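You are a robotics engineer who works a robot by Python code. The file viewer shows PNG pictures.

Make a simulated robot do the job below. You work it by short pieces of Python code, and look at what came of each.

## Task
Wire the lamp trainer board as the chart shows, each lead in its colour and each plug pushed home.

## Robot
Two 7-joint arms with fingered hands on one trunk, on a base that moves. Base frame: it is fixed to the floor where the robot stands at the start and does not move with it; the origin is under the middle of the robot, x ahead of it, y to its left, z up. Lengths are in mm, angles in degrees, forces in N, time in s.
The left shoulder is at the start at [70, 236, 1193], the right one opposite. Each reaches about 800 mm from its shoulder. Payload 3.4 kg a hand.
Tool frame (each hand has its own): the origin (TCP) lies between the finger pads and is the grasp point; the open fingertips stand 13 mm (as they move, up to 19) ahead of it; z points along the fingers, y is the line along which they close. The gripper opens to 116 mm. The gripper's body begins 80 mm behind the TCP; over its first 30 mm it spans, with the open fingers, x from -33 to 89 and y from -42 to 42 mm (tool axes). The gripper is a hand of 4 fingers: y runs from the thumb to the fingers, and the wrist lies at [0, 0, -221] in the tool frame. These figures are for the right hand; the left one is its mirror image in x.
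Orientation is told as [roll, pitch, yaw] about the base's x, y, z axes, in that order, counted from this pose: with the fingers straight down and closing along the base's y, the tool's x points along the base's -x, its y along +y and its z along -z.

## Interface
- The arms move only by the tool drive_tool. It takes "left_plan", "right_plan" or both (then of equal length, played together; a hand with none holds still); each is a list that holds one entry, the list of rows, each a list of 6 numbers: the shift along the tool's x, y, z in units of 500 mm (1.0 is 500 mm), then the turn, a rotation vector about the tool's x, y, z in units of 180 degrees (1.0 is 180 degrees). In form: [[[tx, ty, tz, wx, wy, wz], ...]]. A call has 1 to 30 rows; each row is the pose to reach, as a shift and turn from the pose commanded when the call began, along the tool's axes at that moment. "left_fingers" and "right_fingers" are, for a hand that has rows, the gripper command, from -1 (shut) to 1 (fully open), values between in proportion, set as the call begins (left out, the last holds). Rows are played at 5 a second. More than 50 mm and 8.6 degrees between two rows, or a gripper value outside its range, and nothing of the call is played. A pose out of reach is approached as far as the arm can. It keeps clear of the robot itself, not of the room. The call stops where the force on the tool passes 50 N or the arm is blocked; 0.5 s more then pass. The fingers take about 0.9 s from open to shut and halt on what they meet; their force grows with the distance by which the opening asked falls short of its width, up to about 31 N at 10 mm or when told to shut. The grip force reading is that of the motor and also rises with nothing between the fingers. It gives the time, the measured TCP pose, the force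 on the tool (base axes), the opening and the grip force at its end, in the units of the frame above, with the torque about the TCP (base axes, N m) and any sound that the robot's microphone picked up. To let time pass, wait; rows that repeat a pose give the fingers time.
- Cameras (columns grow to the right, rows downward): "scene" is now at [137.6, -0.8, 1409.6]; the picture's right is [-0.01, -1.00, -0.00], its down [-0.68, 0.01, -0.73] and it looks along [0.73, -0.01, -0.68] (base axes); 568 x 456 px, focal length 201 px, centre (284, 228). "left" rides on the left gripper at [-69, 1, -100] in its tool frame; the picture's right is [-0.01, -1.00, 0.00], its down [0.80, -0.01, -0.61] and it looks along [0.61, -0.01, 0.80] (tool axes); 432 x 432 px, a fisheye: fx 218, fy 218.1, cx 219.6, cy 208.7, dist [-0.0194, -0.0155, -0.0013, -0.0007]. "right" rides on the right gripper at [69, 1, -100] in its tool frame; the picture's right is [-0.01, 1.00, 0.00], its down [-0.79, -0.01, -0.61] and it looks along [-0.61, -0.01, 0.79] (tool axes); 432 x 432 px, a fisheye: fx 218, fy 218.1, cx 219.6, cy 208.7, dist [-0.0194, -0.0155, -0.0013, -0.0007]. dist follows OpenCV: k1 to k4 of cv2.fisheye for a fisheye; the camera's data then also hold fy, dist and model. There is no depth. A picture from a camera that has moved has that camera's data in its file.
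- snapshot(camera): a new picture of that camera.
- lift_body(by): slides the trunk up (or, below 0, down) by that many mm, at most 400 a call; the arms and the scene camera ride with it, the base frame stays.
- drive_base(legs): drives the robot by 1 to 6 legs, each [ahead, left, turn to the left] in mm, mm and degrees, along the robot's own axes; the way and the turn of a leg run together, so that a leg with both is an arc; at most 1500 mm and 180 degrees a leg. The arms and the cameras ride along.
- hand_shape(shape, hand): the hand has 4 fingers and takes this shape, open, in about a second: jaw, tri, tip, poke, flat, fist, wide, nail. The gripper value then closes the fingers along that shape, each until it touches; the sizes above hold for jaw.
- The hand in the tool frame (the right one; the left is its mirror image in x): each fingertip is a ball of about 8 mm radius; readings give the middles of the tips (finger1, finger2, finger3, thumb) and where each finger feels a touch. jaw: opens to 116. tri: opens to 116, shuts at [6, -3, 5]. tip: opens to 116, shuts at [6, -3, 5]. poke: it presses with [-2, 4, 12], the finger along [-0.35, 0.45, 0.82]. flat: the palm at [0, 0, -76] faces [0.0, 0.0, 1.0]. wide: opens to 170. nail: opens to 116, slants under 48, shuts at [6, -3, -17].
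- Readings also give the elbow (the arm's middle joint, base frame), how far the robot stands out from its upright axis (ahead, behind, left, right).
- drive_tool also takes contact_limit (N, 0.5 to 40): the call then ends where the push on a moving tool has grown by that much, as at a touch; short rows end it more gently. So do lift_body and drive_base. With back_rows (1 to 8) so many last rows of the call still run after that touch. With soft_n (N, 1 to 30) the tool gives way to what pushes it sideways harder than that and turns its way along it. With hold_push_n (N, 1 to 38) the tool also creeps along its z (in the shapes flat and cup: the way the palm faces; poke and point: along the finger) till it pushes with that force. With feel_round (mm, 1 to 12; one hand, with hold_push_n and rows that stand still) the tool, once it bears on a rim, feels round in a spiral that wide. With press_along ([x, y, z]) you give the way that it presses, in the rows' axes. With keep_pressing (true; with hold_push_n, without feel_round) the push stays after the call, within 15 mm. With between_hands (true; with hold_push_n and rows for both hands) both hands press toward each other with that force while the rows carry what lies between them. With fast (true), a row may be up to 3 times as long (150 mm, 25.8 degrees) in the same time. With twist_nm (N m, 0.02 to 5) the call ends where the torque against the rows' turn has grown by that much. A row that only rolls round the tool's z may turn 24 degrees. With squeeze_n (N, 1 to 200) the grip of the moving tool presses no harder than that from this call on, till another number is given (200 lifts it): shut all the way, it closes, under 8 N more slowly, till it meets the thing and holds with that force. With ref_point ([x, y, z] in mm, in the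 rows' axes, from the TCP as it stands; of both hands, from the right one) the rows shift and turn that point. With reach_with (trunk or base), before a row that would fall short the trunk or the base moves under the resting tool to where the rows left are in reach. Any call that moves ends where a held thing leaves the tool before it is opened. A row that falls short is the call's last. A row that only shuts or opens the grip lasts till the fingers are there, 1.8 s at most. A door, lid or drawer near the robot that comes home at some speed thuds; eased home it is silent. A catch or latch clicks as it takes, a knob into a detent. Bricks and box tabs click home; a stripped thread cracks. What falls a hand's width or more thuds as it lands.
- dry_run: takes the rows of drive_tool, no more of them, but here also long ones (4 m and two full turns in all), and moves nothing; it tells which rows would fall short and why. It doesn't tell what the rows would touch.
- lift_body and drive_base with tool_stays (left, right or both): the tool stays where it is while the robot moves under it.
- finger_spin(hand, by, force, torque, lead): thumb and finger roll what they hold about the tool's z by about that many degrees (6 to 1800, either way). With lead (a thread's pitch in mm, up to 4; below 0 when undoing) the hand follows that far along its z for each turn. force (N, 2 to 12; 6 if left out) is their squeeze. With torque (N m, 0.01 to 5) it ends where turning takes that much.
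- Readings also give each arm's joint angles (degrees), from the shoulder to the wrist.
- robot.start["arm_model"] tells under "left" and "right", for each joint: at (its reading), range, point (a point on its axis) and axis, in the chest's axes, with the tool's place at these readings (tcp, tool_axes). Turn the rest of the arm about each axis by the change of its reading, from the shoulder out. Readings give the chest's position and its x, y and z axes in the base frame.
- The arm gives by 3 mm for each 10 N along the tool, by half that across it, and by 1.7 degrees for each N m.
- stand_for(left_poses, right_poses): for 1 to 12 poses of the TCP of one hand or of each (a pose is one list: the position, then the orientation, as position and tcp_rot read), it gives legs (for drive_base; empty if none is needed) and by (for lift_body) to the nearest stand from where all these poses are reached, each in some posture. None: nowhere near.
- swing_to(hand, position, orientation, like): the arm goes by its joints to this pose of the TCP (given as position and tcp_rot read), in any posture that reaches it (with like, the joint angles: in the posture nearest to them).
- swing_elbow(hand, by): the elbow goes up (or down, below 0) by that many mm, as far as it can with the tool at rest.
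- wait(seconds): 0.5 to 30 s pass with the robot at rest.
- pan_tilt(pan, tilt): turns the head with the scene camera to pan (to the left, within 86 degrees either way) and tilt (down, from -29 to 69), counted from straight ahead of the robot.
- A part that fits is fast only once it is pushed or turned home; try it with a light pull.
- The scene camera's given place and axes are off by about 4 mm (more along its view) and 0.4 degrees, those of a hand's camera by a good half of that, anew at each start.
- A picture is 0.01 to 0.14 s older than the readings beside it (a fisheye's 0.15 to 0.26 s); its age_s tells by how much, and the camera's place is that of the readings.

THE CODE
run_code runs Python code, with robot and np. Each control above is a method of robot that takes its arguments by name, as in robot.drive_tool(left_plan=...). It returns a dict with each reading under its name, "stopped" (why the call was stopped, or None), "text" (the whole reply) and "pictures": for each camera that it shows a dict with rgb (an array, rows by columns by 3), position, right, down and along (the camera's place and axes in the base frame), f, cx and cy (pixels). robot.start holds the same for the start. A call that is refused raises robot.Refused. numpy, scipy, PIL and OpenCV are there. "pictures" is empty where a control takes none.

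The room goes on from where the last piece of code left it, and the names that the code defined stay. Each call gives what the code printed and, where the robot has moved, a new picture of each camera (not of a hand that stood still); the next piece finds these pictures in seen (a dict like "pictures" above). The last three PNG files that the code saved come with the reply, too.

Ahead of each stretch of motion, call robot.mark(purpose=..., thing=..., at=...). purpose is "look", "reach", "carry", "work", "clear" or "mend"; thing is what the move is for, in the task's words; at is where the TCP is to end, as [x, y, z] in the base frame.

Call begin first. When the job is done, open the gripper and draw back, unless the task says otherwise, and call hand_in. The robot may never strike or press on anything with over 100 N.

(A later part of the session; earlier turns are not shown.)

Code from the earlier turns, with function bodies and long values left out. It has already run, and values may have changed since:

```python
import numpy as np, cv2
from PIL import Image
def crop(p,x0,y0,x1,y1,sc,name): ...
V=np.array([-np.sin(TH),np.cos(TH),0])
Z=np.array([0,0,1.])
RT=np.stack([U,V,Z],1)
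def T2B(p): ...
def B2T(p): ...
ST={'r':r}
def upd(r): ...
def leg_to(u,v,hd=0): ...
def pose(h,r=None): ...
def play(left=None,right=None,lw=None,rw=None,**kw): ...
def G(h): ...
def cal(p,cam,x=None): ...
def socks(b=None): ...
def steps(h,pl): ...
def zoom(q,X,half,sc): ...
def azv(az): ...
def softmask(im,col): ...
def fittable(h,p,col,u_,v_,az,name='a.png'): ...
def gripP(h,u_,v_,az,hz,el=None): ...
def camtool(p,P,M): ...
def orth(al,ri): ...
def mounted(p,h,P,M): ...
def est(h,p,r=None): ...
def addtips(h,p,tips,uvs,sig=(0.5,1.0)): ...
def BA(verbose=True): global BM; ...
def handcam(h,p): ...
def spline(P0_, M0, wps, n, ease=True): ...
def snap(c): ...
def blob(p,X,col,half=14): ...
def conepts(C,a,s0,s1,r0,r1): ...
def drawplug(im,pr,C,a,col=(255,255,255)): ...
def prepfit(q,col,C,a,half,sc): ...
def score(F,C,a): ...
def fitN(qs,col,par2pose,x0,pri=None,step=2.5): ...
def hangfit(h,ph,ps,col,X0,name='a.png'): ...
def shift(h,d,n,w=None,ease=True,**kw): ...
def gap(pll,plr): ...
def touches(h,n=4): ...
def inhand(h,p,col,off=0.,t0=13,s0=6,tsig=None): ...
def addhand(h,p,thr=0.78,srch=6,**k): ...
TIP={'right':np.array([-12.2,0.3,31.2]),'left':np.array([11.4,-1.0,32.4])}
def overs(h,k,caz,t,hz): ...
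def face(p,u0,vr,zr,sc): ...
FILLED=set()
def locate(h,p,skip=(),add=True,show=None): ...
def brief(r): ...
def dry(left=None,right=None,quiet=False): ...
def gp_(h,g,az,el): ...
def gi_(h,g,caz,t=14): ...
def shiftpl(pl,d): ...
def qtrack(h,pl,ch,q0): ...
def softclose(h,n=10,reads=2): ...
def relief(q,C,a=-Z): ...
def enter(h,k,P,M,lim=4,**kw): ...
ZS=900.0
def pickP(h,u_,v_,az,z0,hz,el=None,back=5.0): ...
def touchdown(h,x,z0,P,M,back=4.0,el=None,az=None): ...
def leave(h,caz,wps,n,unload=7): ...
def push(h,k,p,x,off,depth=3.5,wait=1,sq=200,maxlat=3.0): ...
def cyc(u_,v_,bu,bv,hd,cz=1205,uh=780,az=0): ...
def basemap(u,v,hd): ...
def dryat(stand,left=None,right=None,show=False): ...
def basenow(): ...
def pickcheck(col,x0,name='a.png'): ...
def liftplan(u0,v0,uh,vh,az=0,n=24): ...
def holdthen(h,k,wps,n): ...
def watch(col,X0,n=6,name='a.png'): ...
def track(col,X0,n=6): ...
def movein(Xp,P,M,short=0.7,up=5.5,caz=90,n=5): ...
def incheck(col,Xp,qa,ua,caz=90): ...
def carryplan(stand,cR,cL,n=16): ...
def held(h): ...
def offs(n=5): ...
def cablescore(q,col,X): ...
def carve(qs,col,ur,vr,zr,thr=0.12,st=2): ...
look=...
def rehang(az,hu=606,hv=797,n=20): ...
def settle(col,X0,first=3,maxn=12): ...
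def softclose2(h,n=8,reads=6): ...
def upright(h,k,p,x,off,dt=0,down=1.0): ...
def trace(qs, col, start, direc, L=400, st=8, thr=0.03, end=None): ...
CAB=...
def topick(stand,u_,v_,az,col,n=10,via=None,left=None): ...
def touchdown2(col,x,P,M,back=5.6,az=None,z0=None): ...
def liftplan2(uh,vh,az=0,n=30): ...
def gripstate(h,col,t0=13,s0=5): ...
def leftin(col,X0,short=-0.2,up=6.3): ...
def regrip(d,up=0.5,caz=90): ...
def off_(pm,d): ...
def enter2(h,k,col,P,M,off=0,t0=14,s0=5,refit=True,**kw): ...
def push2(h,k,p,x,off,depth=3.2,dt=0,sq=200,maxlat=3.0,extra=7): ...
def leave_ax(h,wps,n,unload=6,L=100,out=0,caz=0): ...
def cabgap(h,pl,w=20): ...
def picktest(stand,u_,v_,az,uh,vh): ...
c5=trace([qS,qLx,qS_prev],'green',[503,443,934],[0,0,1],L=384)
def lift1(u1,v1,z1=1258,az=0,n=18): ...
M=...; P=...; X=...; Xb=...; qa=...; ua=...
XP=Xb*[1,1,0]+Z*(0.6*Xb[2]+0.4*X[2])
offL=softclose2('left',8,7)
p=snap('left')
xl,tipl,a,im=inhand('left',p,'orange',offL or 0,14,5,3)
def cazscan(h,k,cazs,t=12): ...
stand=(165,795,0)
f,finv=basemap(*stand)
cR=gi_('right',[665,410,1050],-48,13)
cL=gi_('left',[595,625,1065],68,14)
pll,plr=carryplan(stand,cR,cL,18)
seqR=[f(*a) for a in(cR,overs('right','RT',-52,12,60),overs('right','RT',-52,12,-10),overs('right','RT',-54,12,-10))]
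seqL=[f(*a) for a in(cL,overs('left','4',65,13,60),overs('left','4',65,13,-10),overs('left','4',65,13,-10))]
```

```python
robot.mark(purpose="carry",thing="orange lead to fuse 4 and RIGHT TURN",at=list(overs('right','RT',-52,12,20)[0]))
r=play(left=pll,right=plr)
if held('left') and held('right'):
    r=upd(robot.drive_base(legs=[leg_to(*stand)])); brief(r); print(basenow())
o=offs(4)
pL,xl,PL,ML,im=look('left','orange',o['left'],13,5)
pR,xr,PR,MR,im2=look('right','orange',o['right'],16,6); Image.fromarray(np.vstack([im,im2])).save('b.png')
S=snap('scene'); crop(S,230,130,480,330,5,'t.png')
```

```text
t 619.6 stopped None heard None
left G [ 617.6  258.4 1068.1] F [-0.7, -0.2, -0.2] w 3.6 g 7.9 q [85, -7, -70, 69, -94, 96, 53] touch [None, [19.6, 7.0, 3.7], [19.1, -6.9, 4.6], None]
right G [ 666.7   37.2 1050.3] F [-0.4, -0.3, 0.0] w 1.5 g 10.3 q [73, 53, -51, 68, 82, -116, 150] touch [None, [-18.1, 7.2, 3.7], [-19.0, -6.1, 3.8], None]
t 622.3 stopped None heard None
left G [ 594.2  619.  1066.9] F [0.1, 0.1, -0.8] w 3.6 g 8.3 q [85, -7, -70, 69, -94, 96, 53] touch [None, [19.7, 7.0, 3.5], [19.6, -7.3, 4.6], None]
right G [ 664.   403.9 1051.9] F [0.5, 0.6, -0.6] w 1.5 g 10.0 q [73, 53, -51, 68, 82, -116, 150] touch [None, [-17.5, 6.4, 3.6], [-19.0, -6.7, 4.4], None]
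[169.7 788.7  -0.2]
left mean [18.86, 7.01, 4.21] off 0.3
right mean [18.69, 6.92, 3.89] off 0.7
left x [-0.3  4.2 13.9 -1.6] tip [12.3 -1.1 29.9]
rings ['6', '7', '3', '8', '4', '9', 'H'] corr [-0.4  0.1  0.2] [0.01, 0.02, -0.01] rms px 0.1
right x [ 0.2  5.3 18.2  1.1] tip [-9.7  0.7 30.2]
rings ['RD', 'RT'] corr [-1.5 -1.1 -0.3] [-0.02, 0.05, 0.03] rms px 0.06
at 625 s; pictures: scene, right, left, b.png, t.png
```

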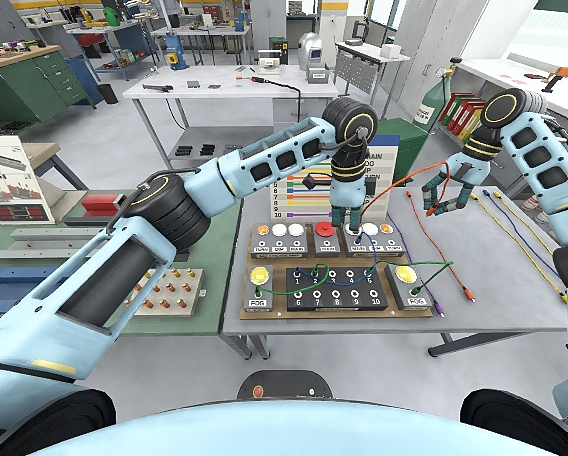

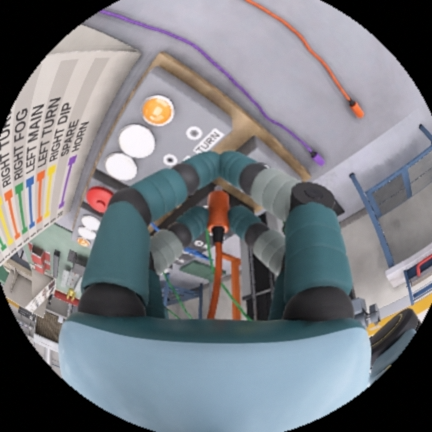

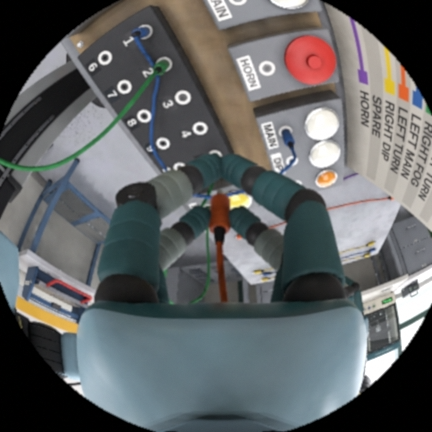

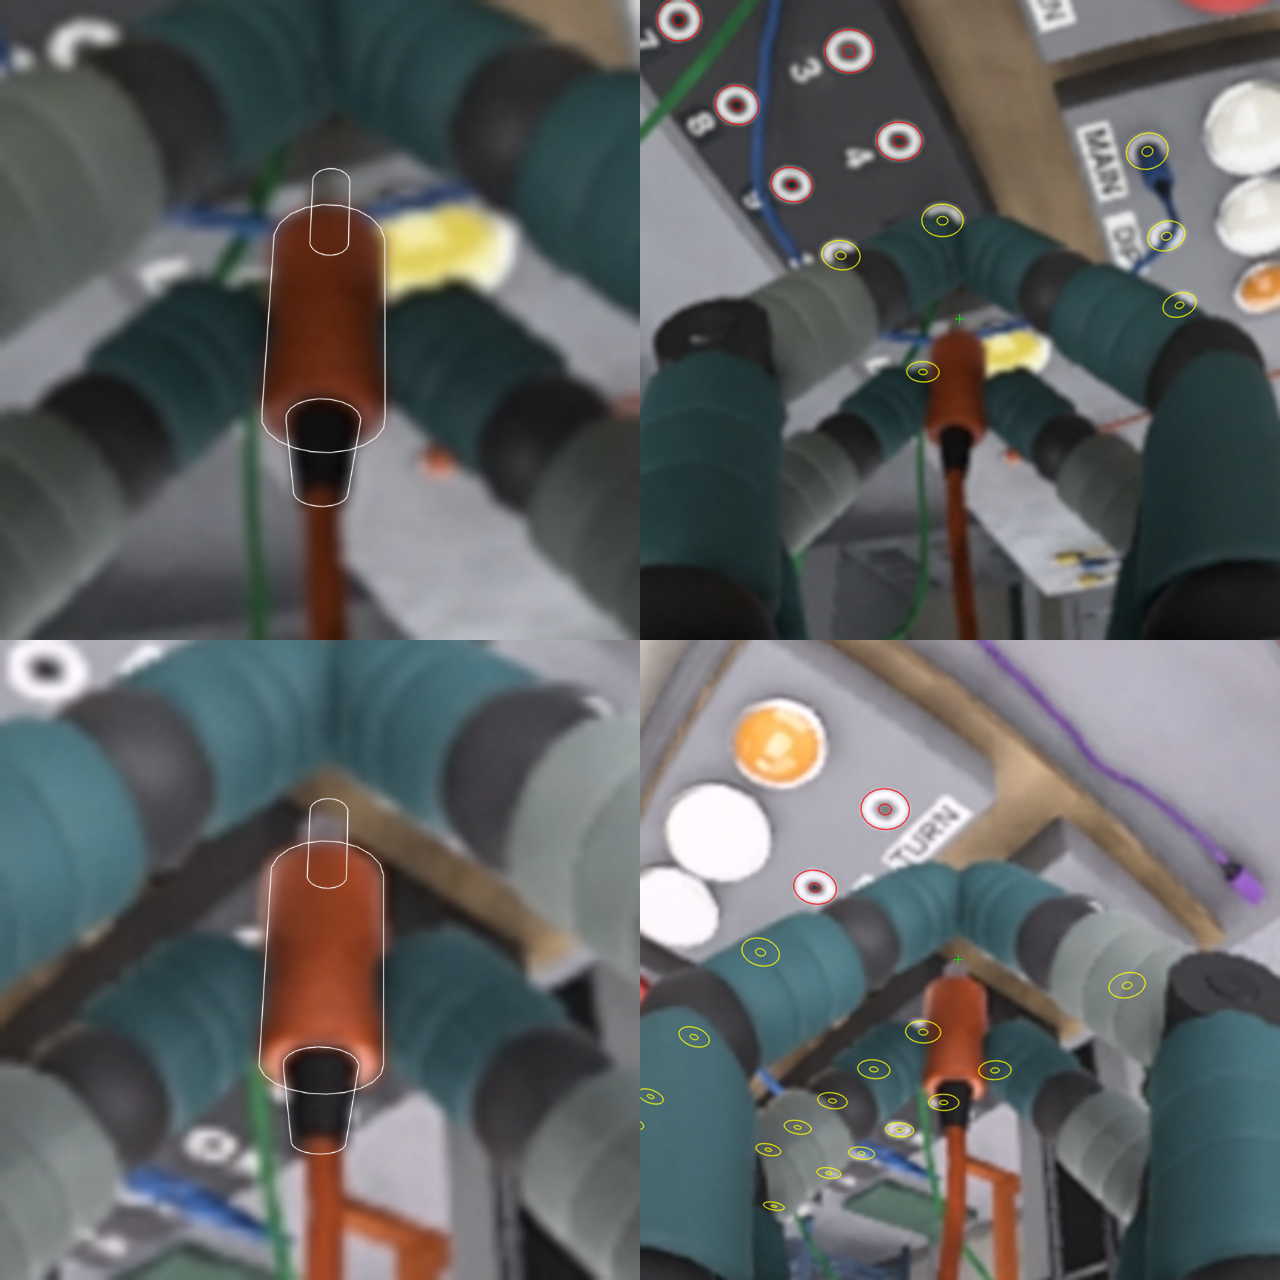

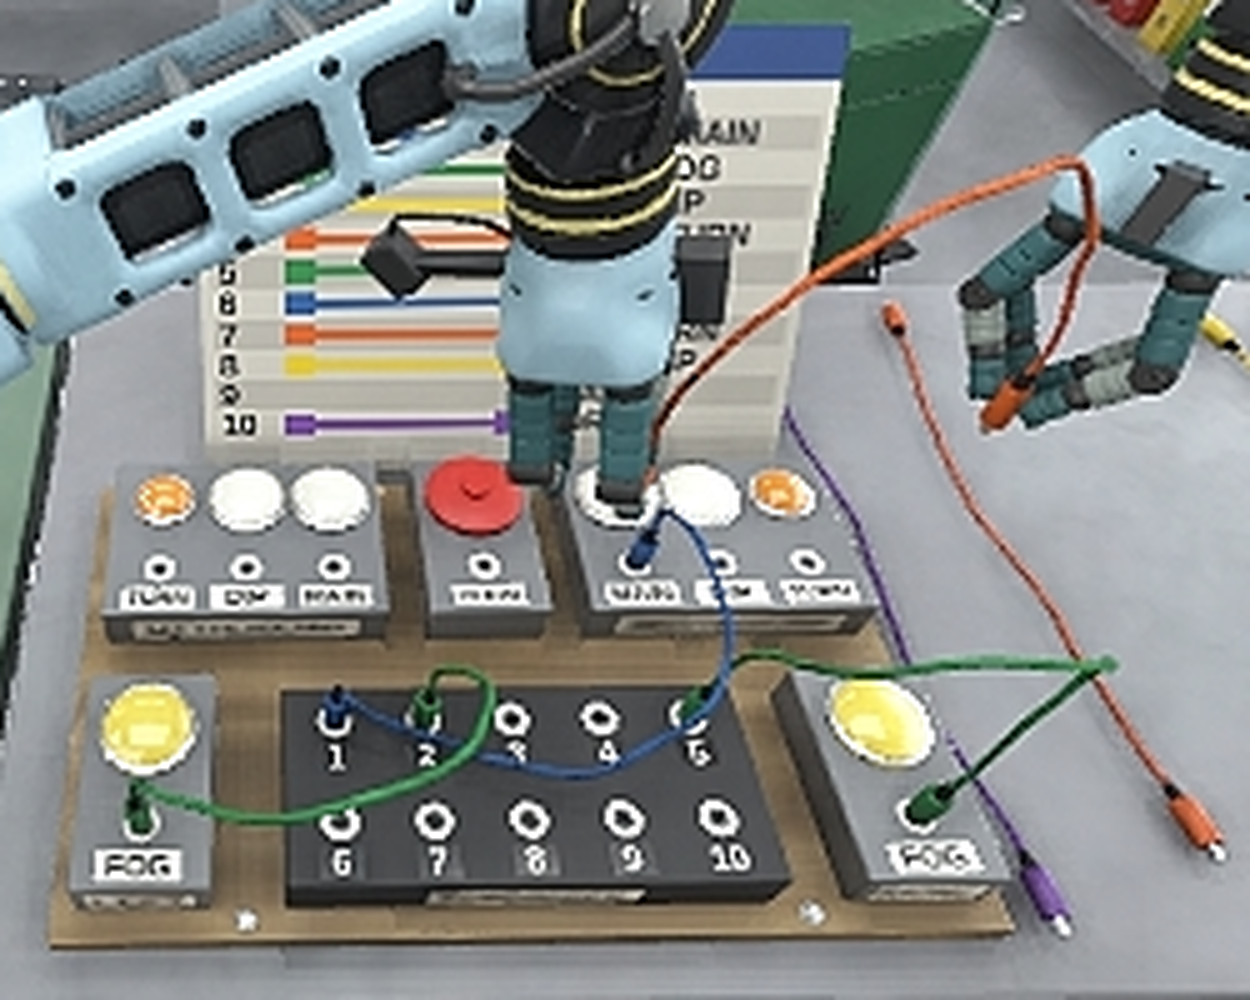

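```python
n=10
pll=spline(*pose('left'),[off_(overs('left','4',65,12,95),azv(65)*8),overs('left','4',65,12,18)],n)
plr=spline(*pose('right'),[off_(overs('right','RT',-50,13,70),-V*12),overs('right','RT',-51,13,18)],n)
print(steps('right',plr),steps('left',pll),gap(pll,plr),cabgap('left',pll,14),cabgap('right',plr,14))
if dry(pll,plr):
    r=play(left=pll,right=plr)
    pL,xl,PL,ML,im=look('left','orange',0.3,14,4); print(B2T(PL+ML@TIP['left']-socks()['4']))
    pR,xr,PR,MR,im2=look('right','orange',0.6,16,5); print(B2T(PR+MR@TIP['right']-socks()['RT'])); Image.fromarray(np.vstack([im,im2])).save('b.png')
    S=snap('scene'); crop(S,260,160,460,320,6,'t.png')
```

```text
(np.float64(12.765438482416902), np.float64(0.4396896864702772)) (np.float64(14.44503164891223), np.float64(0.8913335652165497)) ([180, 174, 169, 164, 160, 157, 153, 150, 147, 144], [220, 214, 209, 205, 200, 196, 193, 189, 187, 185]) {'green2': [72, 62, 52, 45, 38, 31, 23, 17, 14, 16], 'blue1': [73, 63, 52, 43, 37, 33, 23, 17, 15, 12], 'green5': [80, 69, 59, 53, 48, 43, 41, 39, 37, 35]} {'green2': [293, 286, 279, 273, 268, 265, 262, 259, 258, 257], 'blue1': [141, 132, 123, 114, 105, 98, 93, 89, 88, 86], 'green5': [143, 140, 136, 133, 130, 129, 127, 126, 126, 126]}
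t 627.2 stopped None heard None
left G [559.1 597.2 942.6] F [-0.1, 0.0, 0.2] w 3.6 g 8.5 q [74, -8, -82, 72, -101, 85, 54] touch [None, [18.7, 7.3, 4.2], [19.1, -6.8, 4.3], None]
right G [663.7 446.2 943.5] F [-0.5, 0.0, 0.0] w 1.5 g 9.9 q [63, 54, -58, 75, 84, -100, 158] touch [None, [-17.9, 6.4, 4.5], [-19.5, -7.4, 4.2], None]
left x [-0.4  4.  15.1 -1.7] tip [11.8 -1.2 29.5]
rings ['6', '3', '8', 'RD', 'RT', 'H'] corr [-0.6 -0.1  1.5] [0.08, 0.03, -0.07] rms px 0.22
[-0.5 -0.1 19.2]
right x [ 0.2  4.8 17.3  1.3] tip [-10.3   0.8  29.9]
rings ['3', '4', '10'] corr [-0.9 -0.4  0.3] [0.01, 0.02, 0.04] rms px 0.05
[-3.2  0.  17.6]
at 627 s; pictures: scene, right, left, b.png, t.png
```

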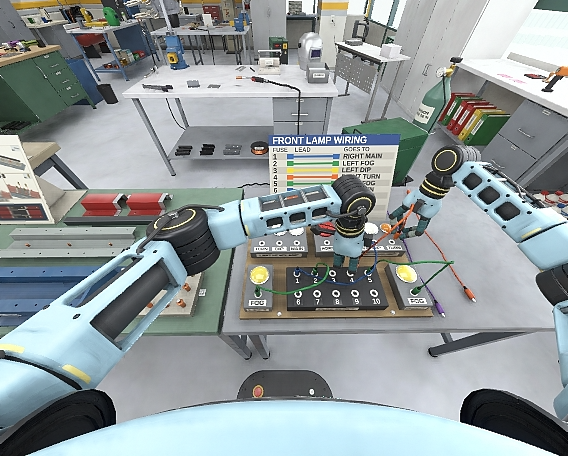

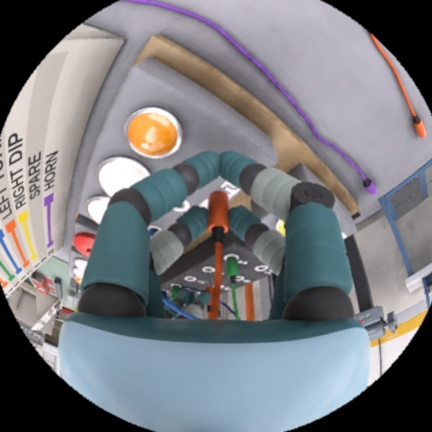

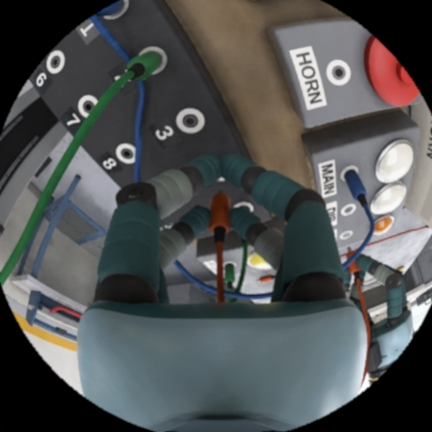

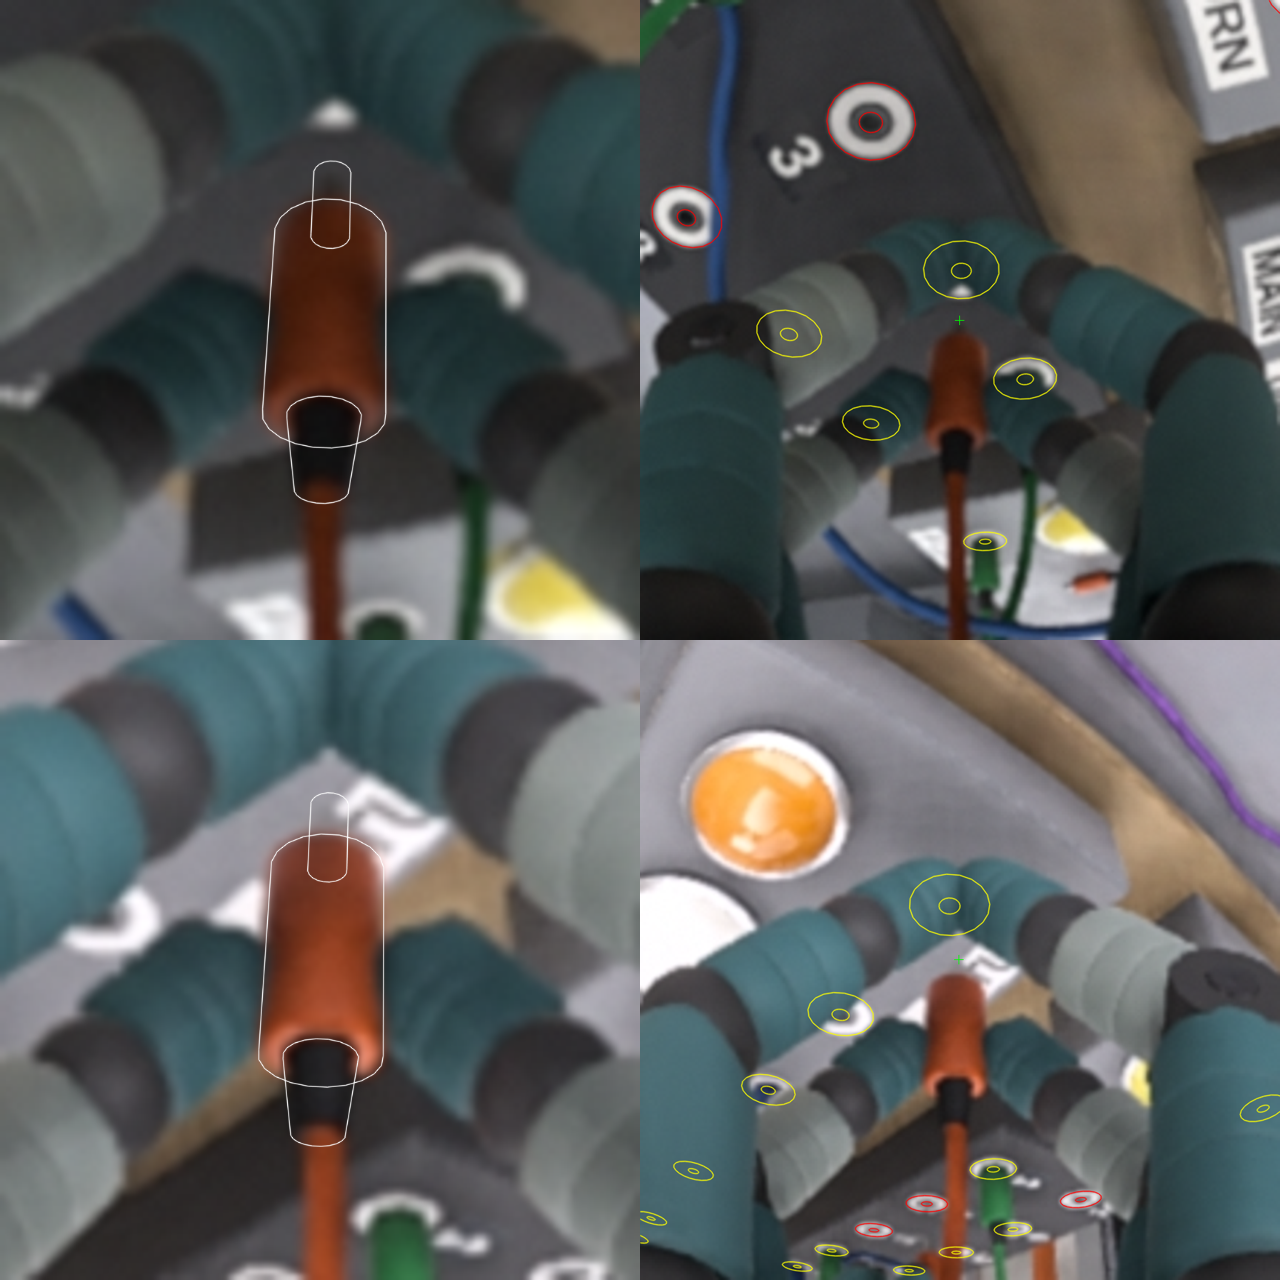

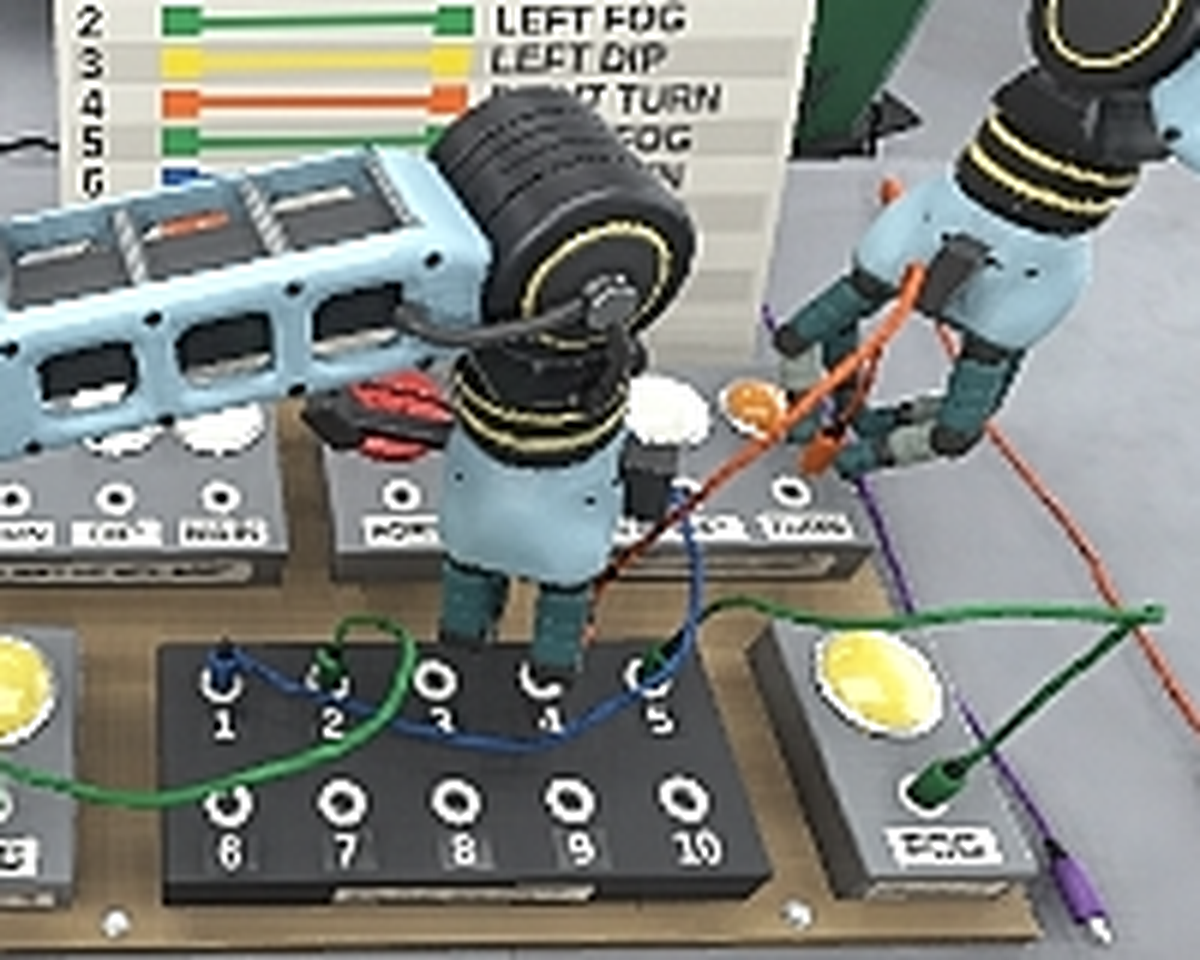

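```python
def insert(h,k,col,P,M,off,t0=14,s0=5,tmax=None,refit=True,x=None):
    p,x2,e=enter2(h,k,col,P,M,off,t0,s0,refit=refit); x=x if x2 is None else x2
    P,M=locate(h,p,add=False); e2=B2T(P+M@TIP[h]-socks()[k]); gz=(P+M@G(h))[2]; t=np.degrees(np.arccos(-M[2,2]))
    depth=-(e[2]+e2[2])/2
    if not(1.6<depth<6 and np.hypot(*((e+e2)[:2]/2))<1.8 and held(h)): print('NOT IN',depth); return p,x,False
    seat=gz-(10-depth)-1.0-ZS; tneed=np.degrees(np.arcsin(np.clip((seat-7.3-1.0)/38,0,0.5))); dt=float(np.clip(t-tneed,0,4)) if tmax is None else max(0,t-tmax)
    print('depth',round(depth,1),'seat',round(seat,1),'dt',round(dt,1))
    p,e=push2(h,k,p,x,off,depth,dt=dt); return p,x,k in FILLED
pR,xr,ok=insert('right','RT','orange',PR,MR,0.6,16,5); print(ok)
```

```text
t 629.3 stopped stopped in row 8 (right hand): the force on the tool changed by as much as was asked; the commanded pose now lies on the row's line, as far along as the tool got heard None
left G [559.1 596.8 942.4] F [0.3, 0.4, -0.5] w 3.6 g 8.2 q [74, -9, -82, 72, -101, 85, 54] touch [None, [19.8, 7.3, 4.7], [19.1, -6.9, 3.4], None]
right G [667.9 446.  923.4] F [0.8, 0.0, -0.6] w 1.4 g 10.0 q [62, 52, -59, 72, 83, -98, 156] touch [None, [-18.0, 7.0, 3.4], [-18.8, -6.8, 3.7], None]
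rings ['10'] corr [-0.7 -0.6  0.3] [0.01, 0.01, 0.04] rms px 0.07
tip - socket [ 1.2 -1.  -3. ]
rings ['10'] corr [-0.7 -0.6  0.3] [0.01, 0.01, 0.04] rms px 0.07
x [ 0.1  4.6 18.2  2.6] tip-socket [ 1.  -1.6 -2.7] t 12.9 G [667.3 445.3 923.2]
rings ['10'] corr [-0.7 -0.6  0.3] [0.01, 0.01, 0.04] rms px 0.07
depth 2.8 seat 15.0 dt 2.7
rings ['10'] corr [-0.7 -0.6  0.3] [0.01, 0.01, 0.04] rms px 0.07
grip off axis [0.4 1.2 0. ]
t 631.3 stopped None heard snap
left G [557.8 597.1 944.3] F [-0.2, 0.2, -0.2] w 3.6 g 7.8 q [74, -9, -82, 72, -101, 85, 54] touch [None, [19.4, 6.7, 3.6], [19.0, -6.7, 4.0], None]
right G [667.7 446.3 916.8] F [-0.4, -1.2, 14.3] w 2.7 g 30.2 q [61, 53, -59, 74, 82, -96, 157] touch [None, [-18.0, 6.6, 4.0], [-18.6, -6.8, 4.0], None]
down 6.5
rings ['10'] corr [-0.8 -0.7  0.3] [0.01, 0.01, 0.05] rms px 0.08
tip - socket [ 1.  -2.1 -9.5]
SNAP RT
True
at 631 s; pictures: scene, right, a.png
```

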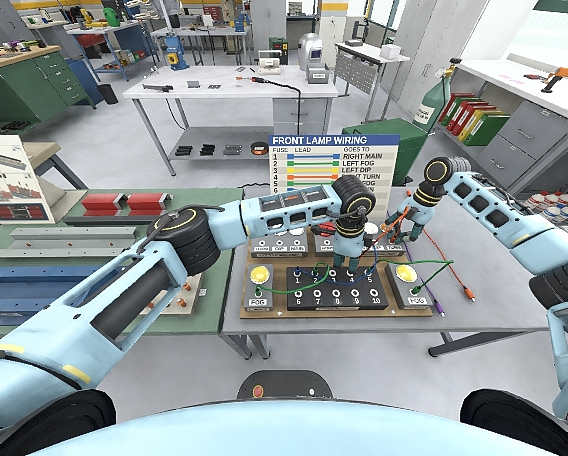

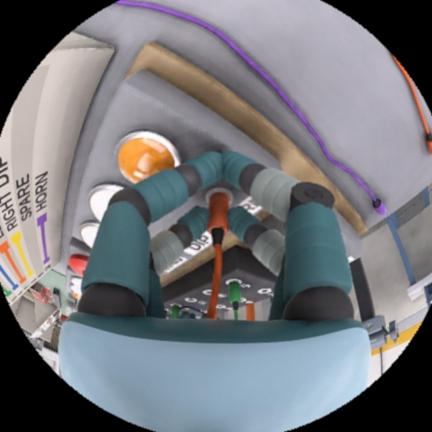

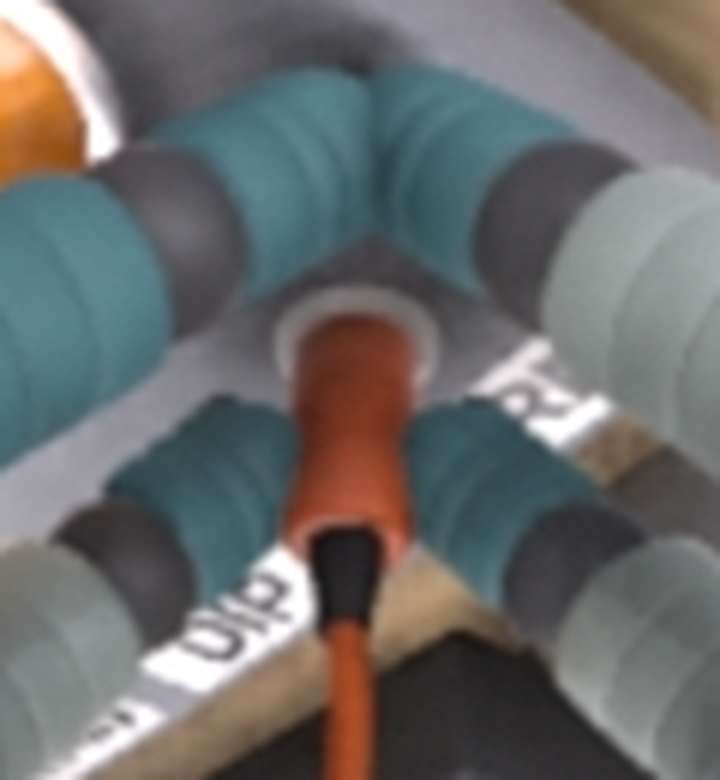

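```python
pL,xl,PL,ML,im=look('left','orange',0.0,14,4,skip=('8',)); print(B2T(PL+ML@TIP['left']-socks()['4']))
pL,xl,ok=insert('left','4','orange',PL,ML,0.0,14,4); print(ok)
S=snap('scene'); crop(S,260,160,460,320,6,'t.png')
```

```text
left x [-0.5  4.3 15.7 -1.6] tip [11.7 -1.2 29.8]
rings ['6', '3', 'RD', 'H'] corr [-0.4  0.3 -0.6] [0.06, 0.05, -0.09] rms px 0.15
[-0.9  0.2 18.2]
t 633.8 stopped stopped in row 9 (left hand): the force on the tool changed by as much as was asked; the commanded pose now lies on the row's line, as far along as the tool got heard None
left G [560.7 597.8 921.7] F [-0.4, 0.7, 0.3] w 3.6 g 7.4 q [72, -9, -83, 70, -102, 83, 52] touch [None, [19.3, 7.1, 4.8], [19.2, -7.1, 3.6], None]
right G [667.9 446.  916.5] F [-0.7, -0.4, 2.6] w 2.7 g 31.1 q [61, 53, -59, 74, 82, -96, 157] touch [None, [-19.3, 7.4, 3.8], [-19.2, -6.1, 3.9], None]
rings ['3', 'RD', 'H'] corr [-0.5 -0.3 -0.2] [-0.04, 0.01, -0.02] rms px 0.07
tip - socket [ 1.3  0.  -3.2]
rings ['3', 'RD', 'H'] corr [-0.5 -0.3 -0.2] [-0.04, 0.01, -0.02] rms px 0.07
x [-0.3  3.9 18.9  0.2] tip-socket [ 0.9  1.8 -2.7] t 12.2 G [560.1 596.8 922.5]
rings ['3', 'RD', 'H'] corr [-0.5 -0.3 -0.2] [-0.04, 0.01, -0.02] rms px 0.07
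depth 3.0 seat 14.4 dt 2.9
rings ['3', 'RD', 'H'] corr [-0.5 -0.3 -0.2] [-0.04, 0.01, -0.02] rms px 0.07
grip off axis [-0.3 -1.2  0. ]
t 635.7 stopped None heard snap
left G [558.9 597.9 915.1] F [1.0, -0.4, 15.0] w 4.9 g 31.4 q [73, -10, -85, 69, -103, 83, 53] touch [None, [18.4, 6.8, 4.0], [19.0, -7.3, 4.2], None]
right G [667.5 446.1 916.6] F [1.0, -1.7, 2.7] w 2.7 g 31.1 q [61, 53, -59, 74, 82, -96, 157] touch [None, [-18.0, 6.6, 3.5], [-19.0, -7.3, 3.4], None]
down 6.6
rings ['3', 'RD', 'H'] corr [ 0.4 -0.2 -0.1] [0.03, 0.01, -0.01] rms px 0.09
tip - socket [ 1.   2.7 -9.6]
SNAP 4
True
at 636 s; pictures: scene, left, a.png, t.png
```

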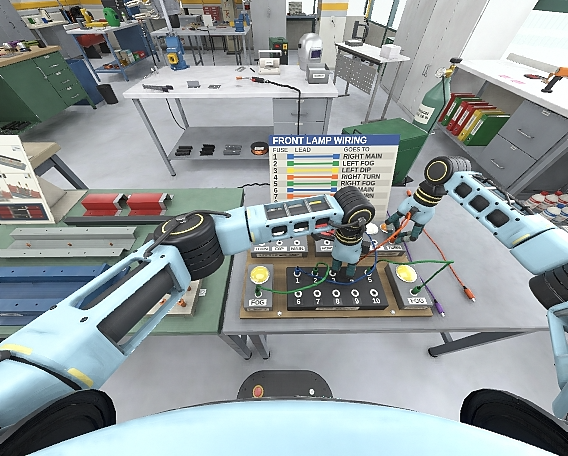

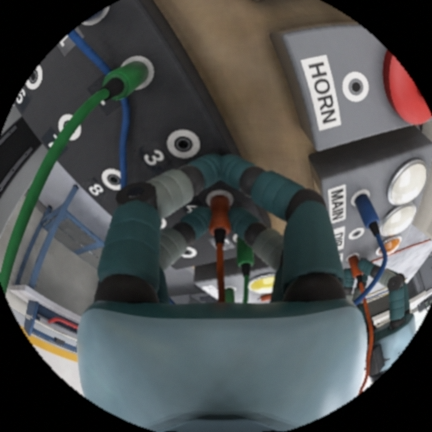

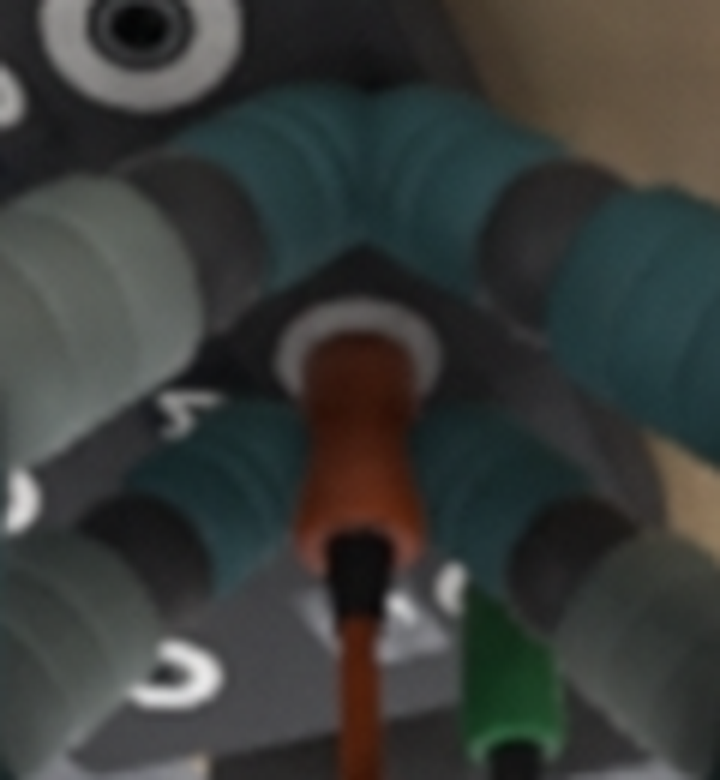

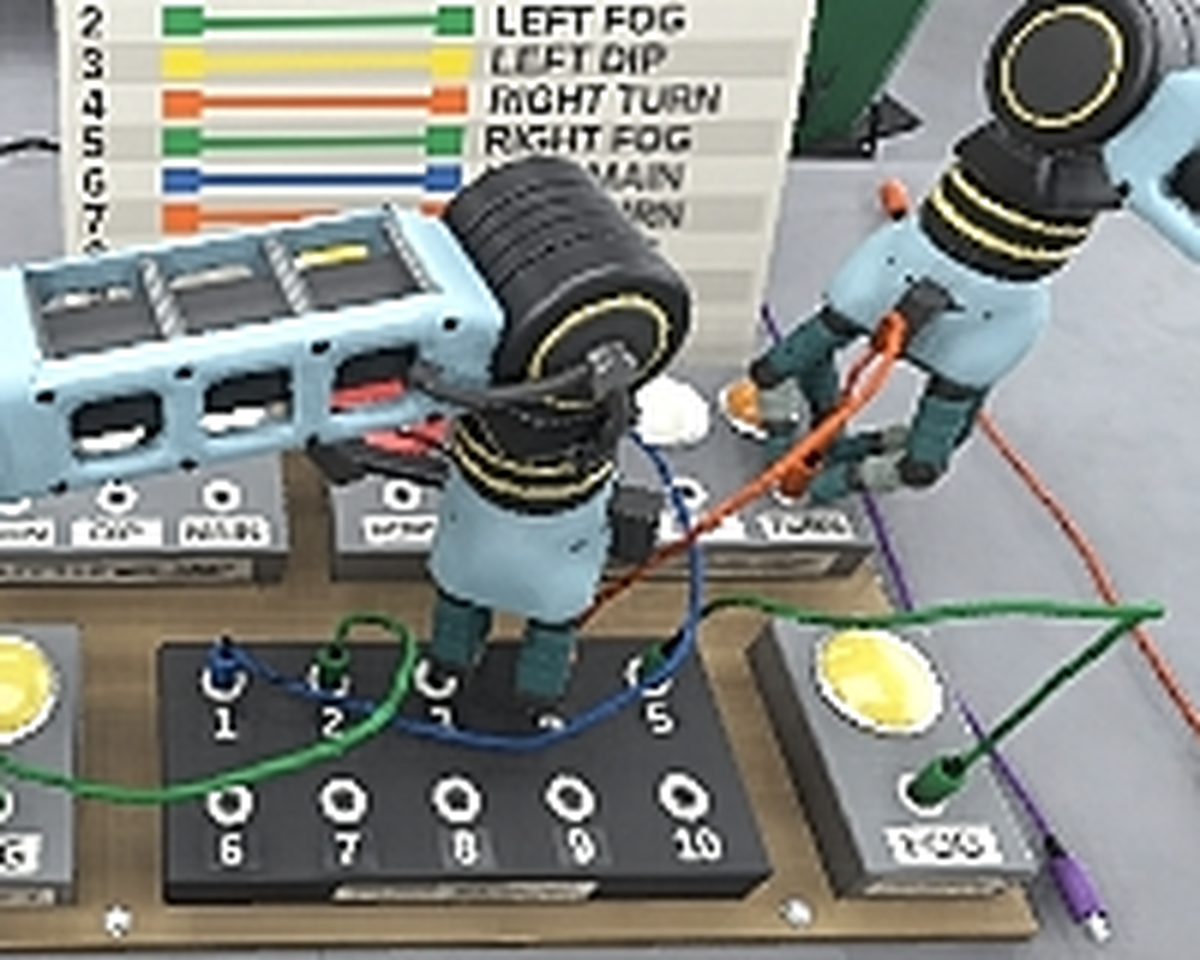

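```python
n=20
pll=leave_ax('left',[gi_('left',[605,700,1095],80,13),gi_('left',[607,805,1115],104)],n,unload=6,L=110)
plr=leave_ax('right',[gi_('right',[715,370,1070],-35,-18),gp_('right',[730,380,1110],0,28)],n,unload=2,L=80,out=20,caz=-51)
print(steps('right',plr),steps('left',pll),min(gap(pll,plr)[0]),cabgap('left',pll),cabgap('right',plr))
robot.mark(purpose="clear",thing="orange lead",at=list(plr[-1][0]))
if dry(pll,plr):
    r=play(left=pll,right=plr,lw=21,rw=20)
    S=snap('scene'); crop(S,240,190,460,340,6,'a.png')
```

```text
(np.float64(22.618001624001554), np.float64(6.078429504536344)) (np.float64(21.165025317111894), np.float64(3.9219697769087865)) 145 {'green2': [17, 17, 17, 16, 10, 12, 19, 28, 35, 41, 48, 58, 71, 85, 95, 104, 112, 120, 128, 136, 142, 140, 139], 'blue1': [5, 5, 5, 8, 15, 18, 26, 38, 44, 54, 68, 87, 107, 129, 148, 153, 158, 163, 169, 174, 180, 185, 188], 'green5': [37, 37, 36, 37, 40, 45, 48, 51, 58, 65, 76, 92, 111, 132, 151, 168, 183, 198, 212, 227, 241, 254, 266]} {'green2': [260, 260, 260, 266, 274, 283, 292, 303, 315, 328, 337, 341, 341, 340, 340, 339, 338, 336, 334, 332, 329, 326, 322], 'blue1': [85, 85, 86, 93, 102, 110, 122, 136, 152, 168, 183, 194, 200, 203, 205, 207, 207, 207, 206, 204, 202, 198, 194], 'green5': [128, 128, 128, 132, 137, 145, 154, 160, 169, 178, 188, 195, 198, 199, 197, 191, 185, 177, 170, 161, 150, 141, 131]}
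t 640.9 stopped None heard None
left G [ 607.   804.3 1116.5] F [0.2, 0.0, 0.1] w 22.1 g 0.0 q [87, 30, -65, 106, -87, 100, 89] touch None
right G [ 729.1  380.5 1111.6] F [-0.4, 0.2, -0.1] w 19.7 g 0.0 q [65, 94, -62, 119, 55, -39, 134] touch None
at 641 s; pictures: scene, right, left, a.png
```

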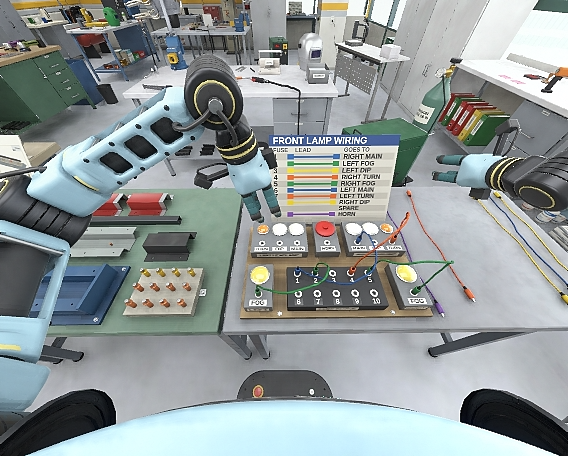

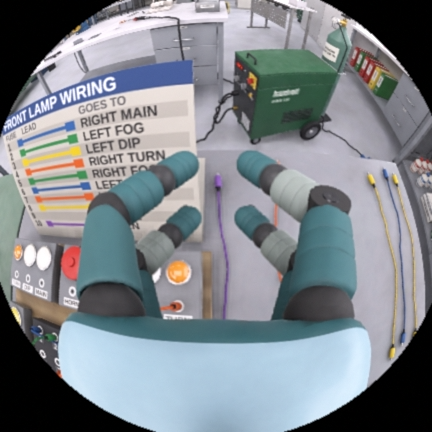

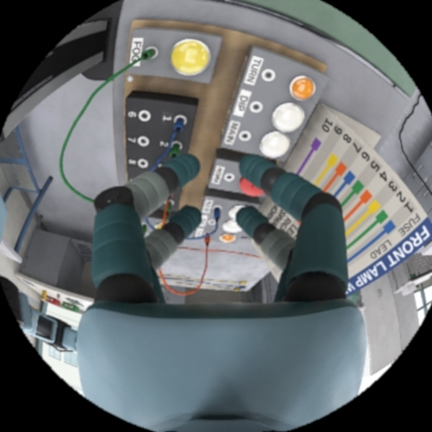

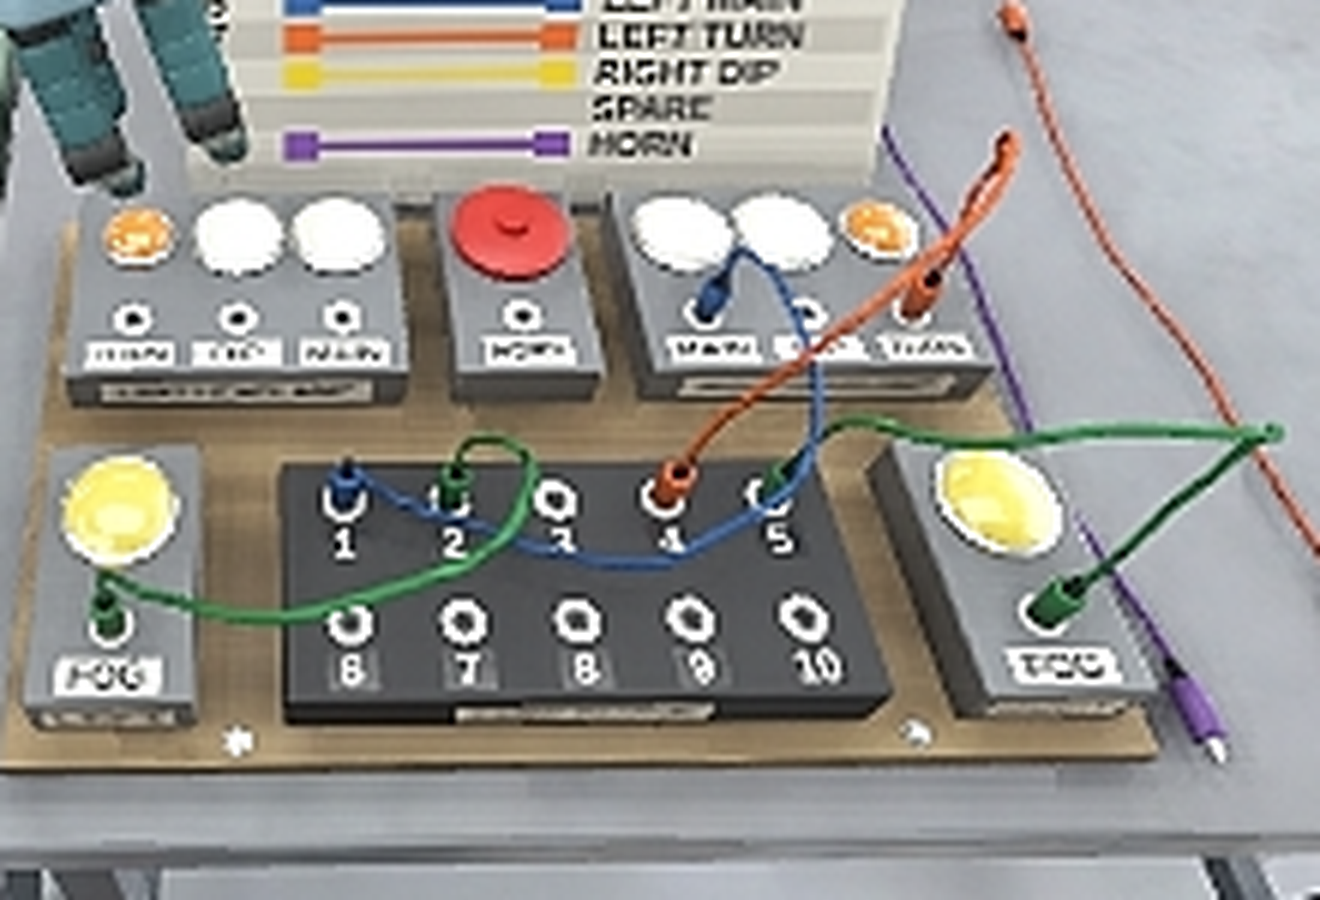

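```python
pL2=snap('left'); P,M=locate('left',pL2,add=False); qL=cal(mounted(pL2,'left',P,M),'left'); qS=cal(S,'scene'); pR2=snap('right'); qR=handcam('right',pR2)[0]
c4=trace([qL,qS],'orange',[667,445,934],[0,0,1],L=376); print(c4[::3].round().astype(int).tolist())
def lensview(q,uc,vc,R_,hs,half=45,sc=7):
    X=T2B([uc,vc,905]); im,pr=zoom(q,X,half,sc)
    for (rad,hh),colr in zip(hs,((255,0,0),(0,255,0),(0,0,255),(255,255,0))):
        a=np.linspace(0,2*np.pi,60); pts=pr(np.stack([uc+rad*np.cos(a),vc+rad*np.sin(a),np.full(60,900.+hh)],1)@RT.T)
        for p_ in pts[::2]: cv2.circle(im,(int(p_[0]),int(p_[1])),1,colr,-1)
    return im
rA=ST['r']
qL4=cal(pL,'left'); qR4=cal(pR,'right')
sk={k:B2T(v) for k,v in socks().items()}; print(sk['RD'],sk['RM'],sk['H'])
hs=[(26,-1.5),(26,5),(26,10)]
Image.fromarray(np.vstack([np.hstack([lensview(qL4,sk['RM'][0]+54,sk['RM'][1],26,hs),lensview(qR4,sk['RD'][0]+54,sk['RD'][1],26,hs)]),np.hstack([lensview(qL,sk['LD'][0]+54,sk['LD'][1],26,hs),lensview(qR4,sk['RT'][0]+54,sk['RT'][1],20,[(20,-1.5),(20,5),(20,10)])])])).save('a.png')
```

```text
rings ['6', '7', '8', 'LM', 'LD', 'LT', 'H'] corr [-0.7 -0.5  0.7] [-0.04, 0.02, -0.07] rms px 0.07
[[667, 445, 934], [667, 445, 958], [665, 451, 981], [663, 456, 1004], [656, 460, 1027], [650, 469, 1048], [639, 482, 1064], [622, 494, 1077], [603, 506, 1083], [587, 523, 1083], [572, 541, 1077], [564, 553, 1059], [561, 563, 1037], [561, 573, 1015], [560, 582, 993], [559, 593, 972]]
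[667.  498.5 900. ] [666.8 553.5 900. ] [666.3 648.5 900. ]
at 641 s; pictures: a.png
```

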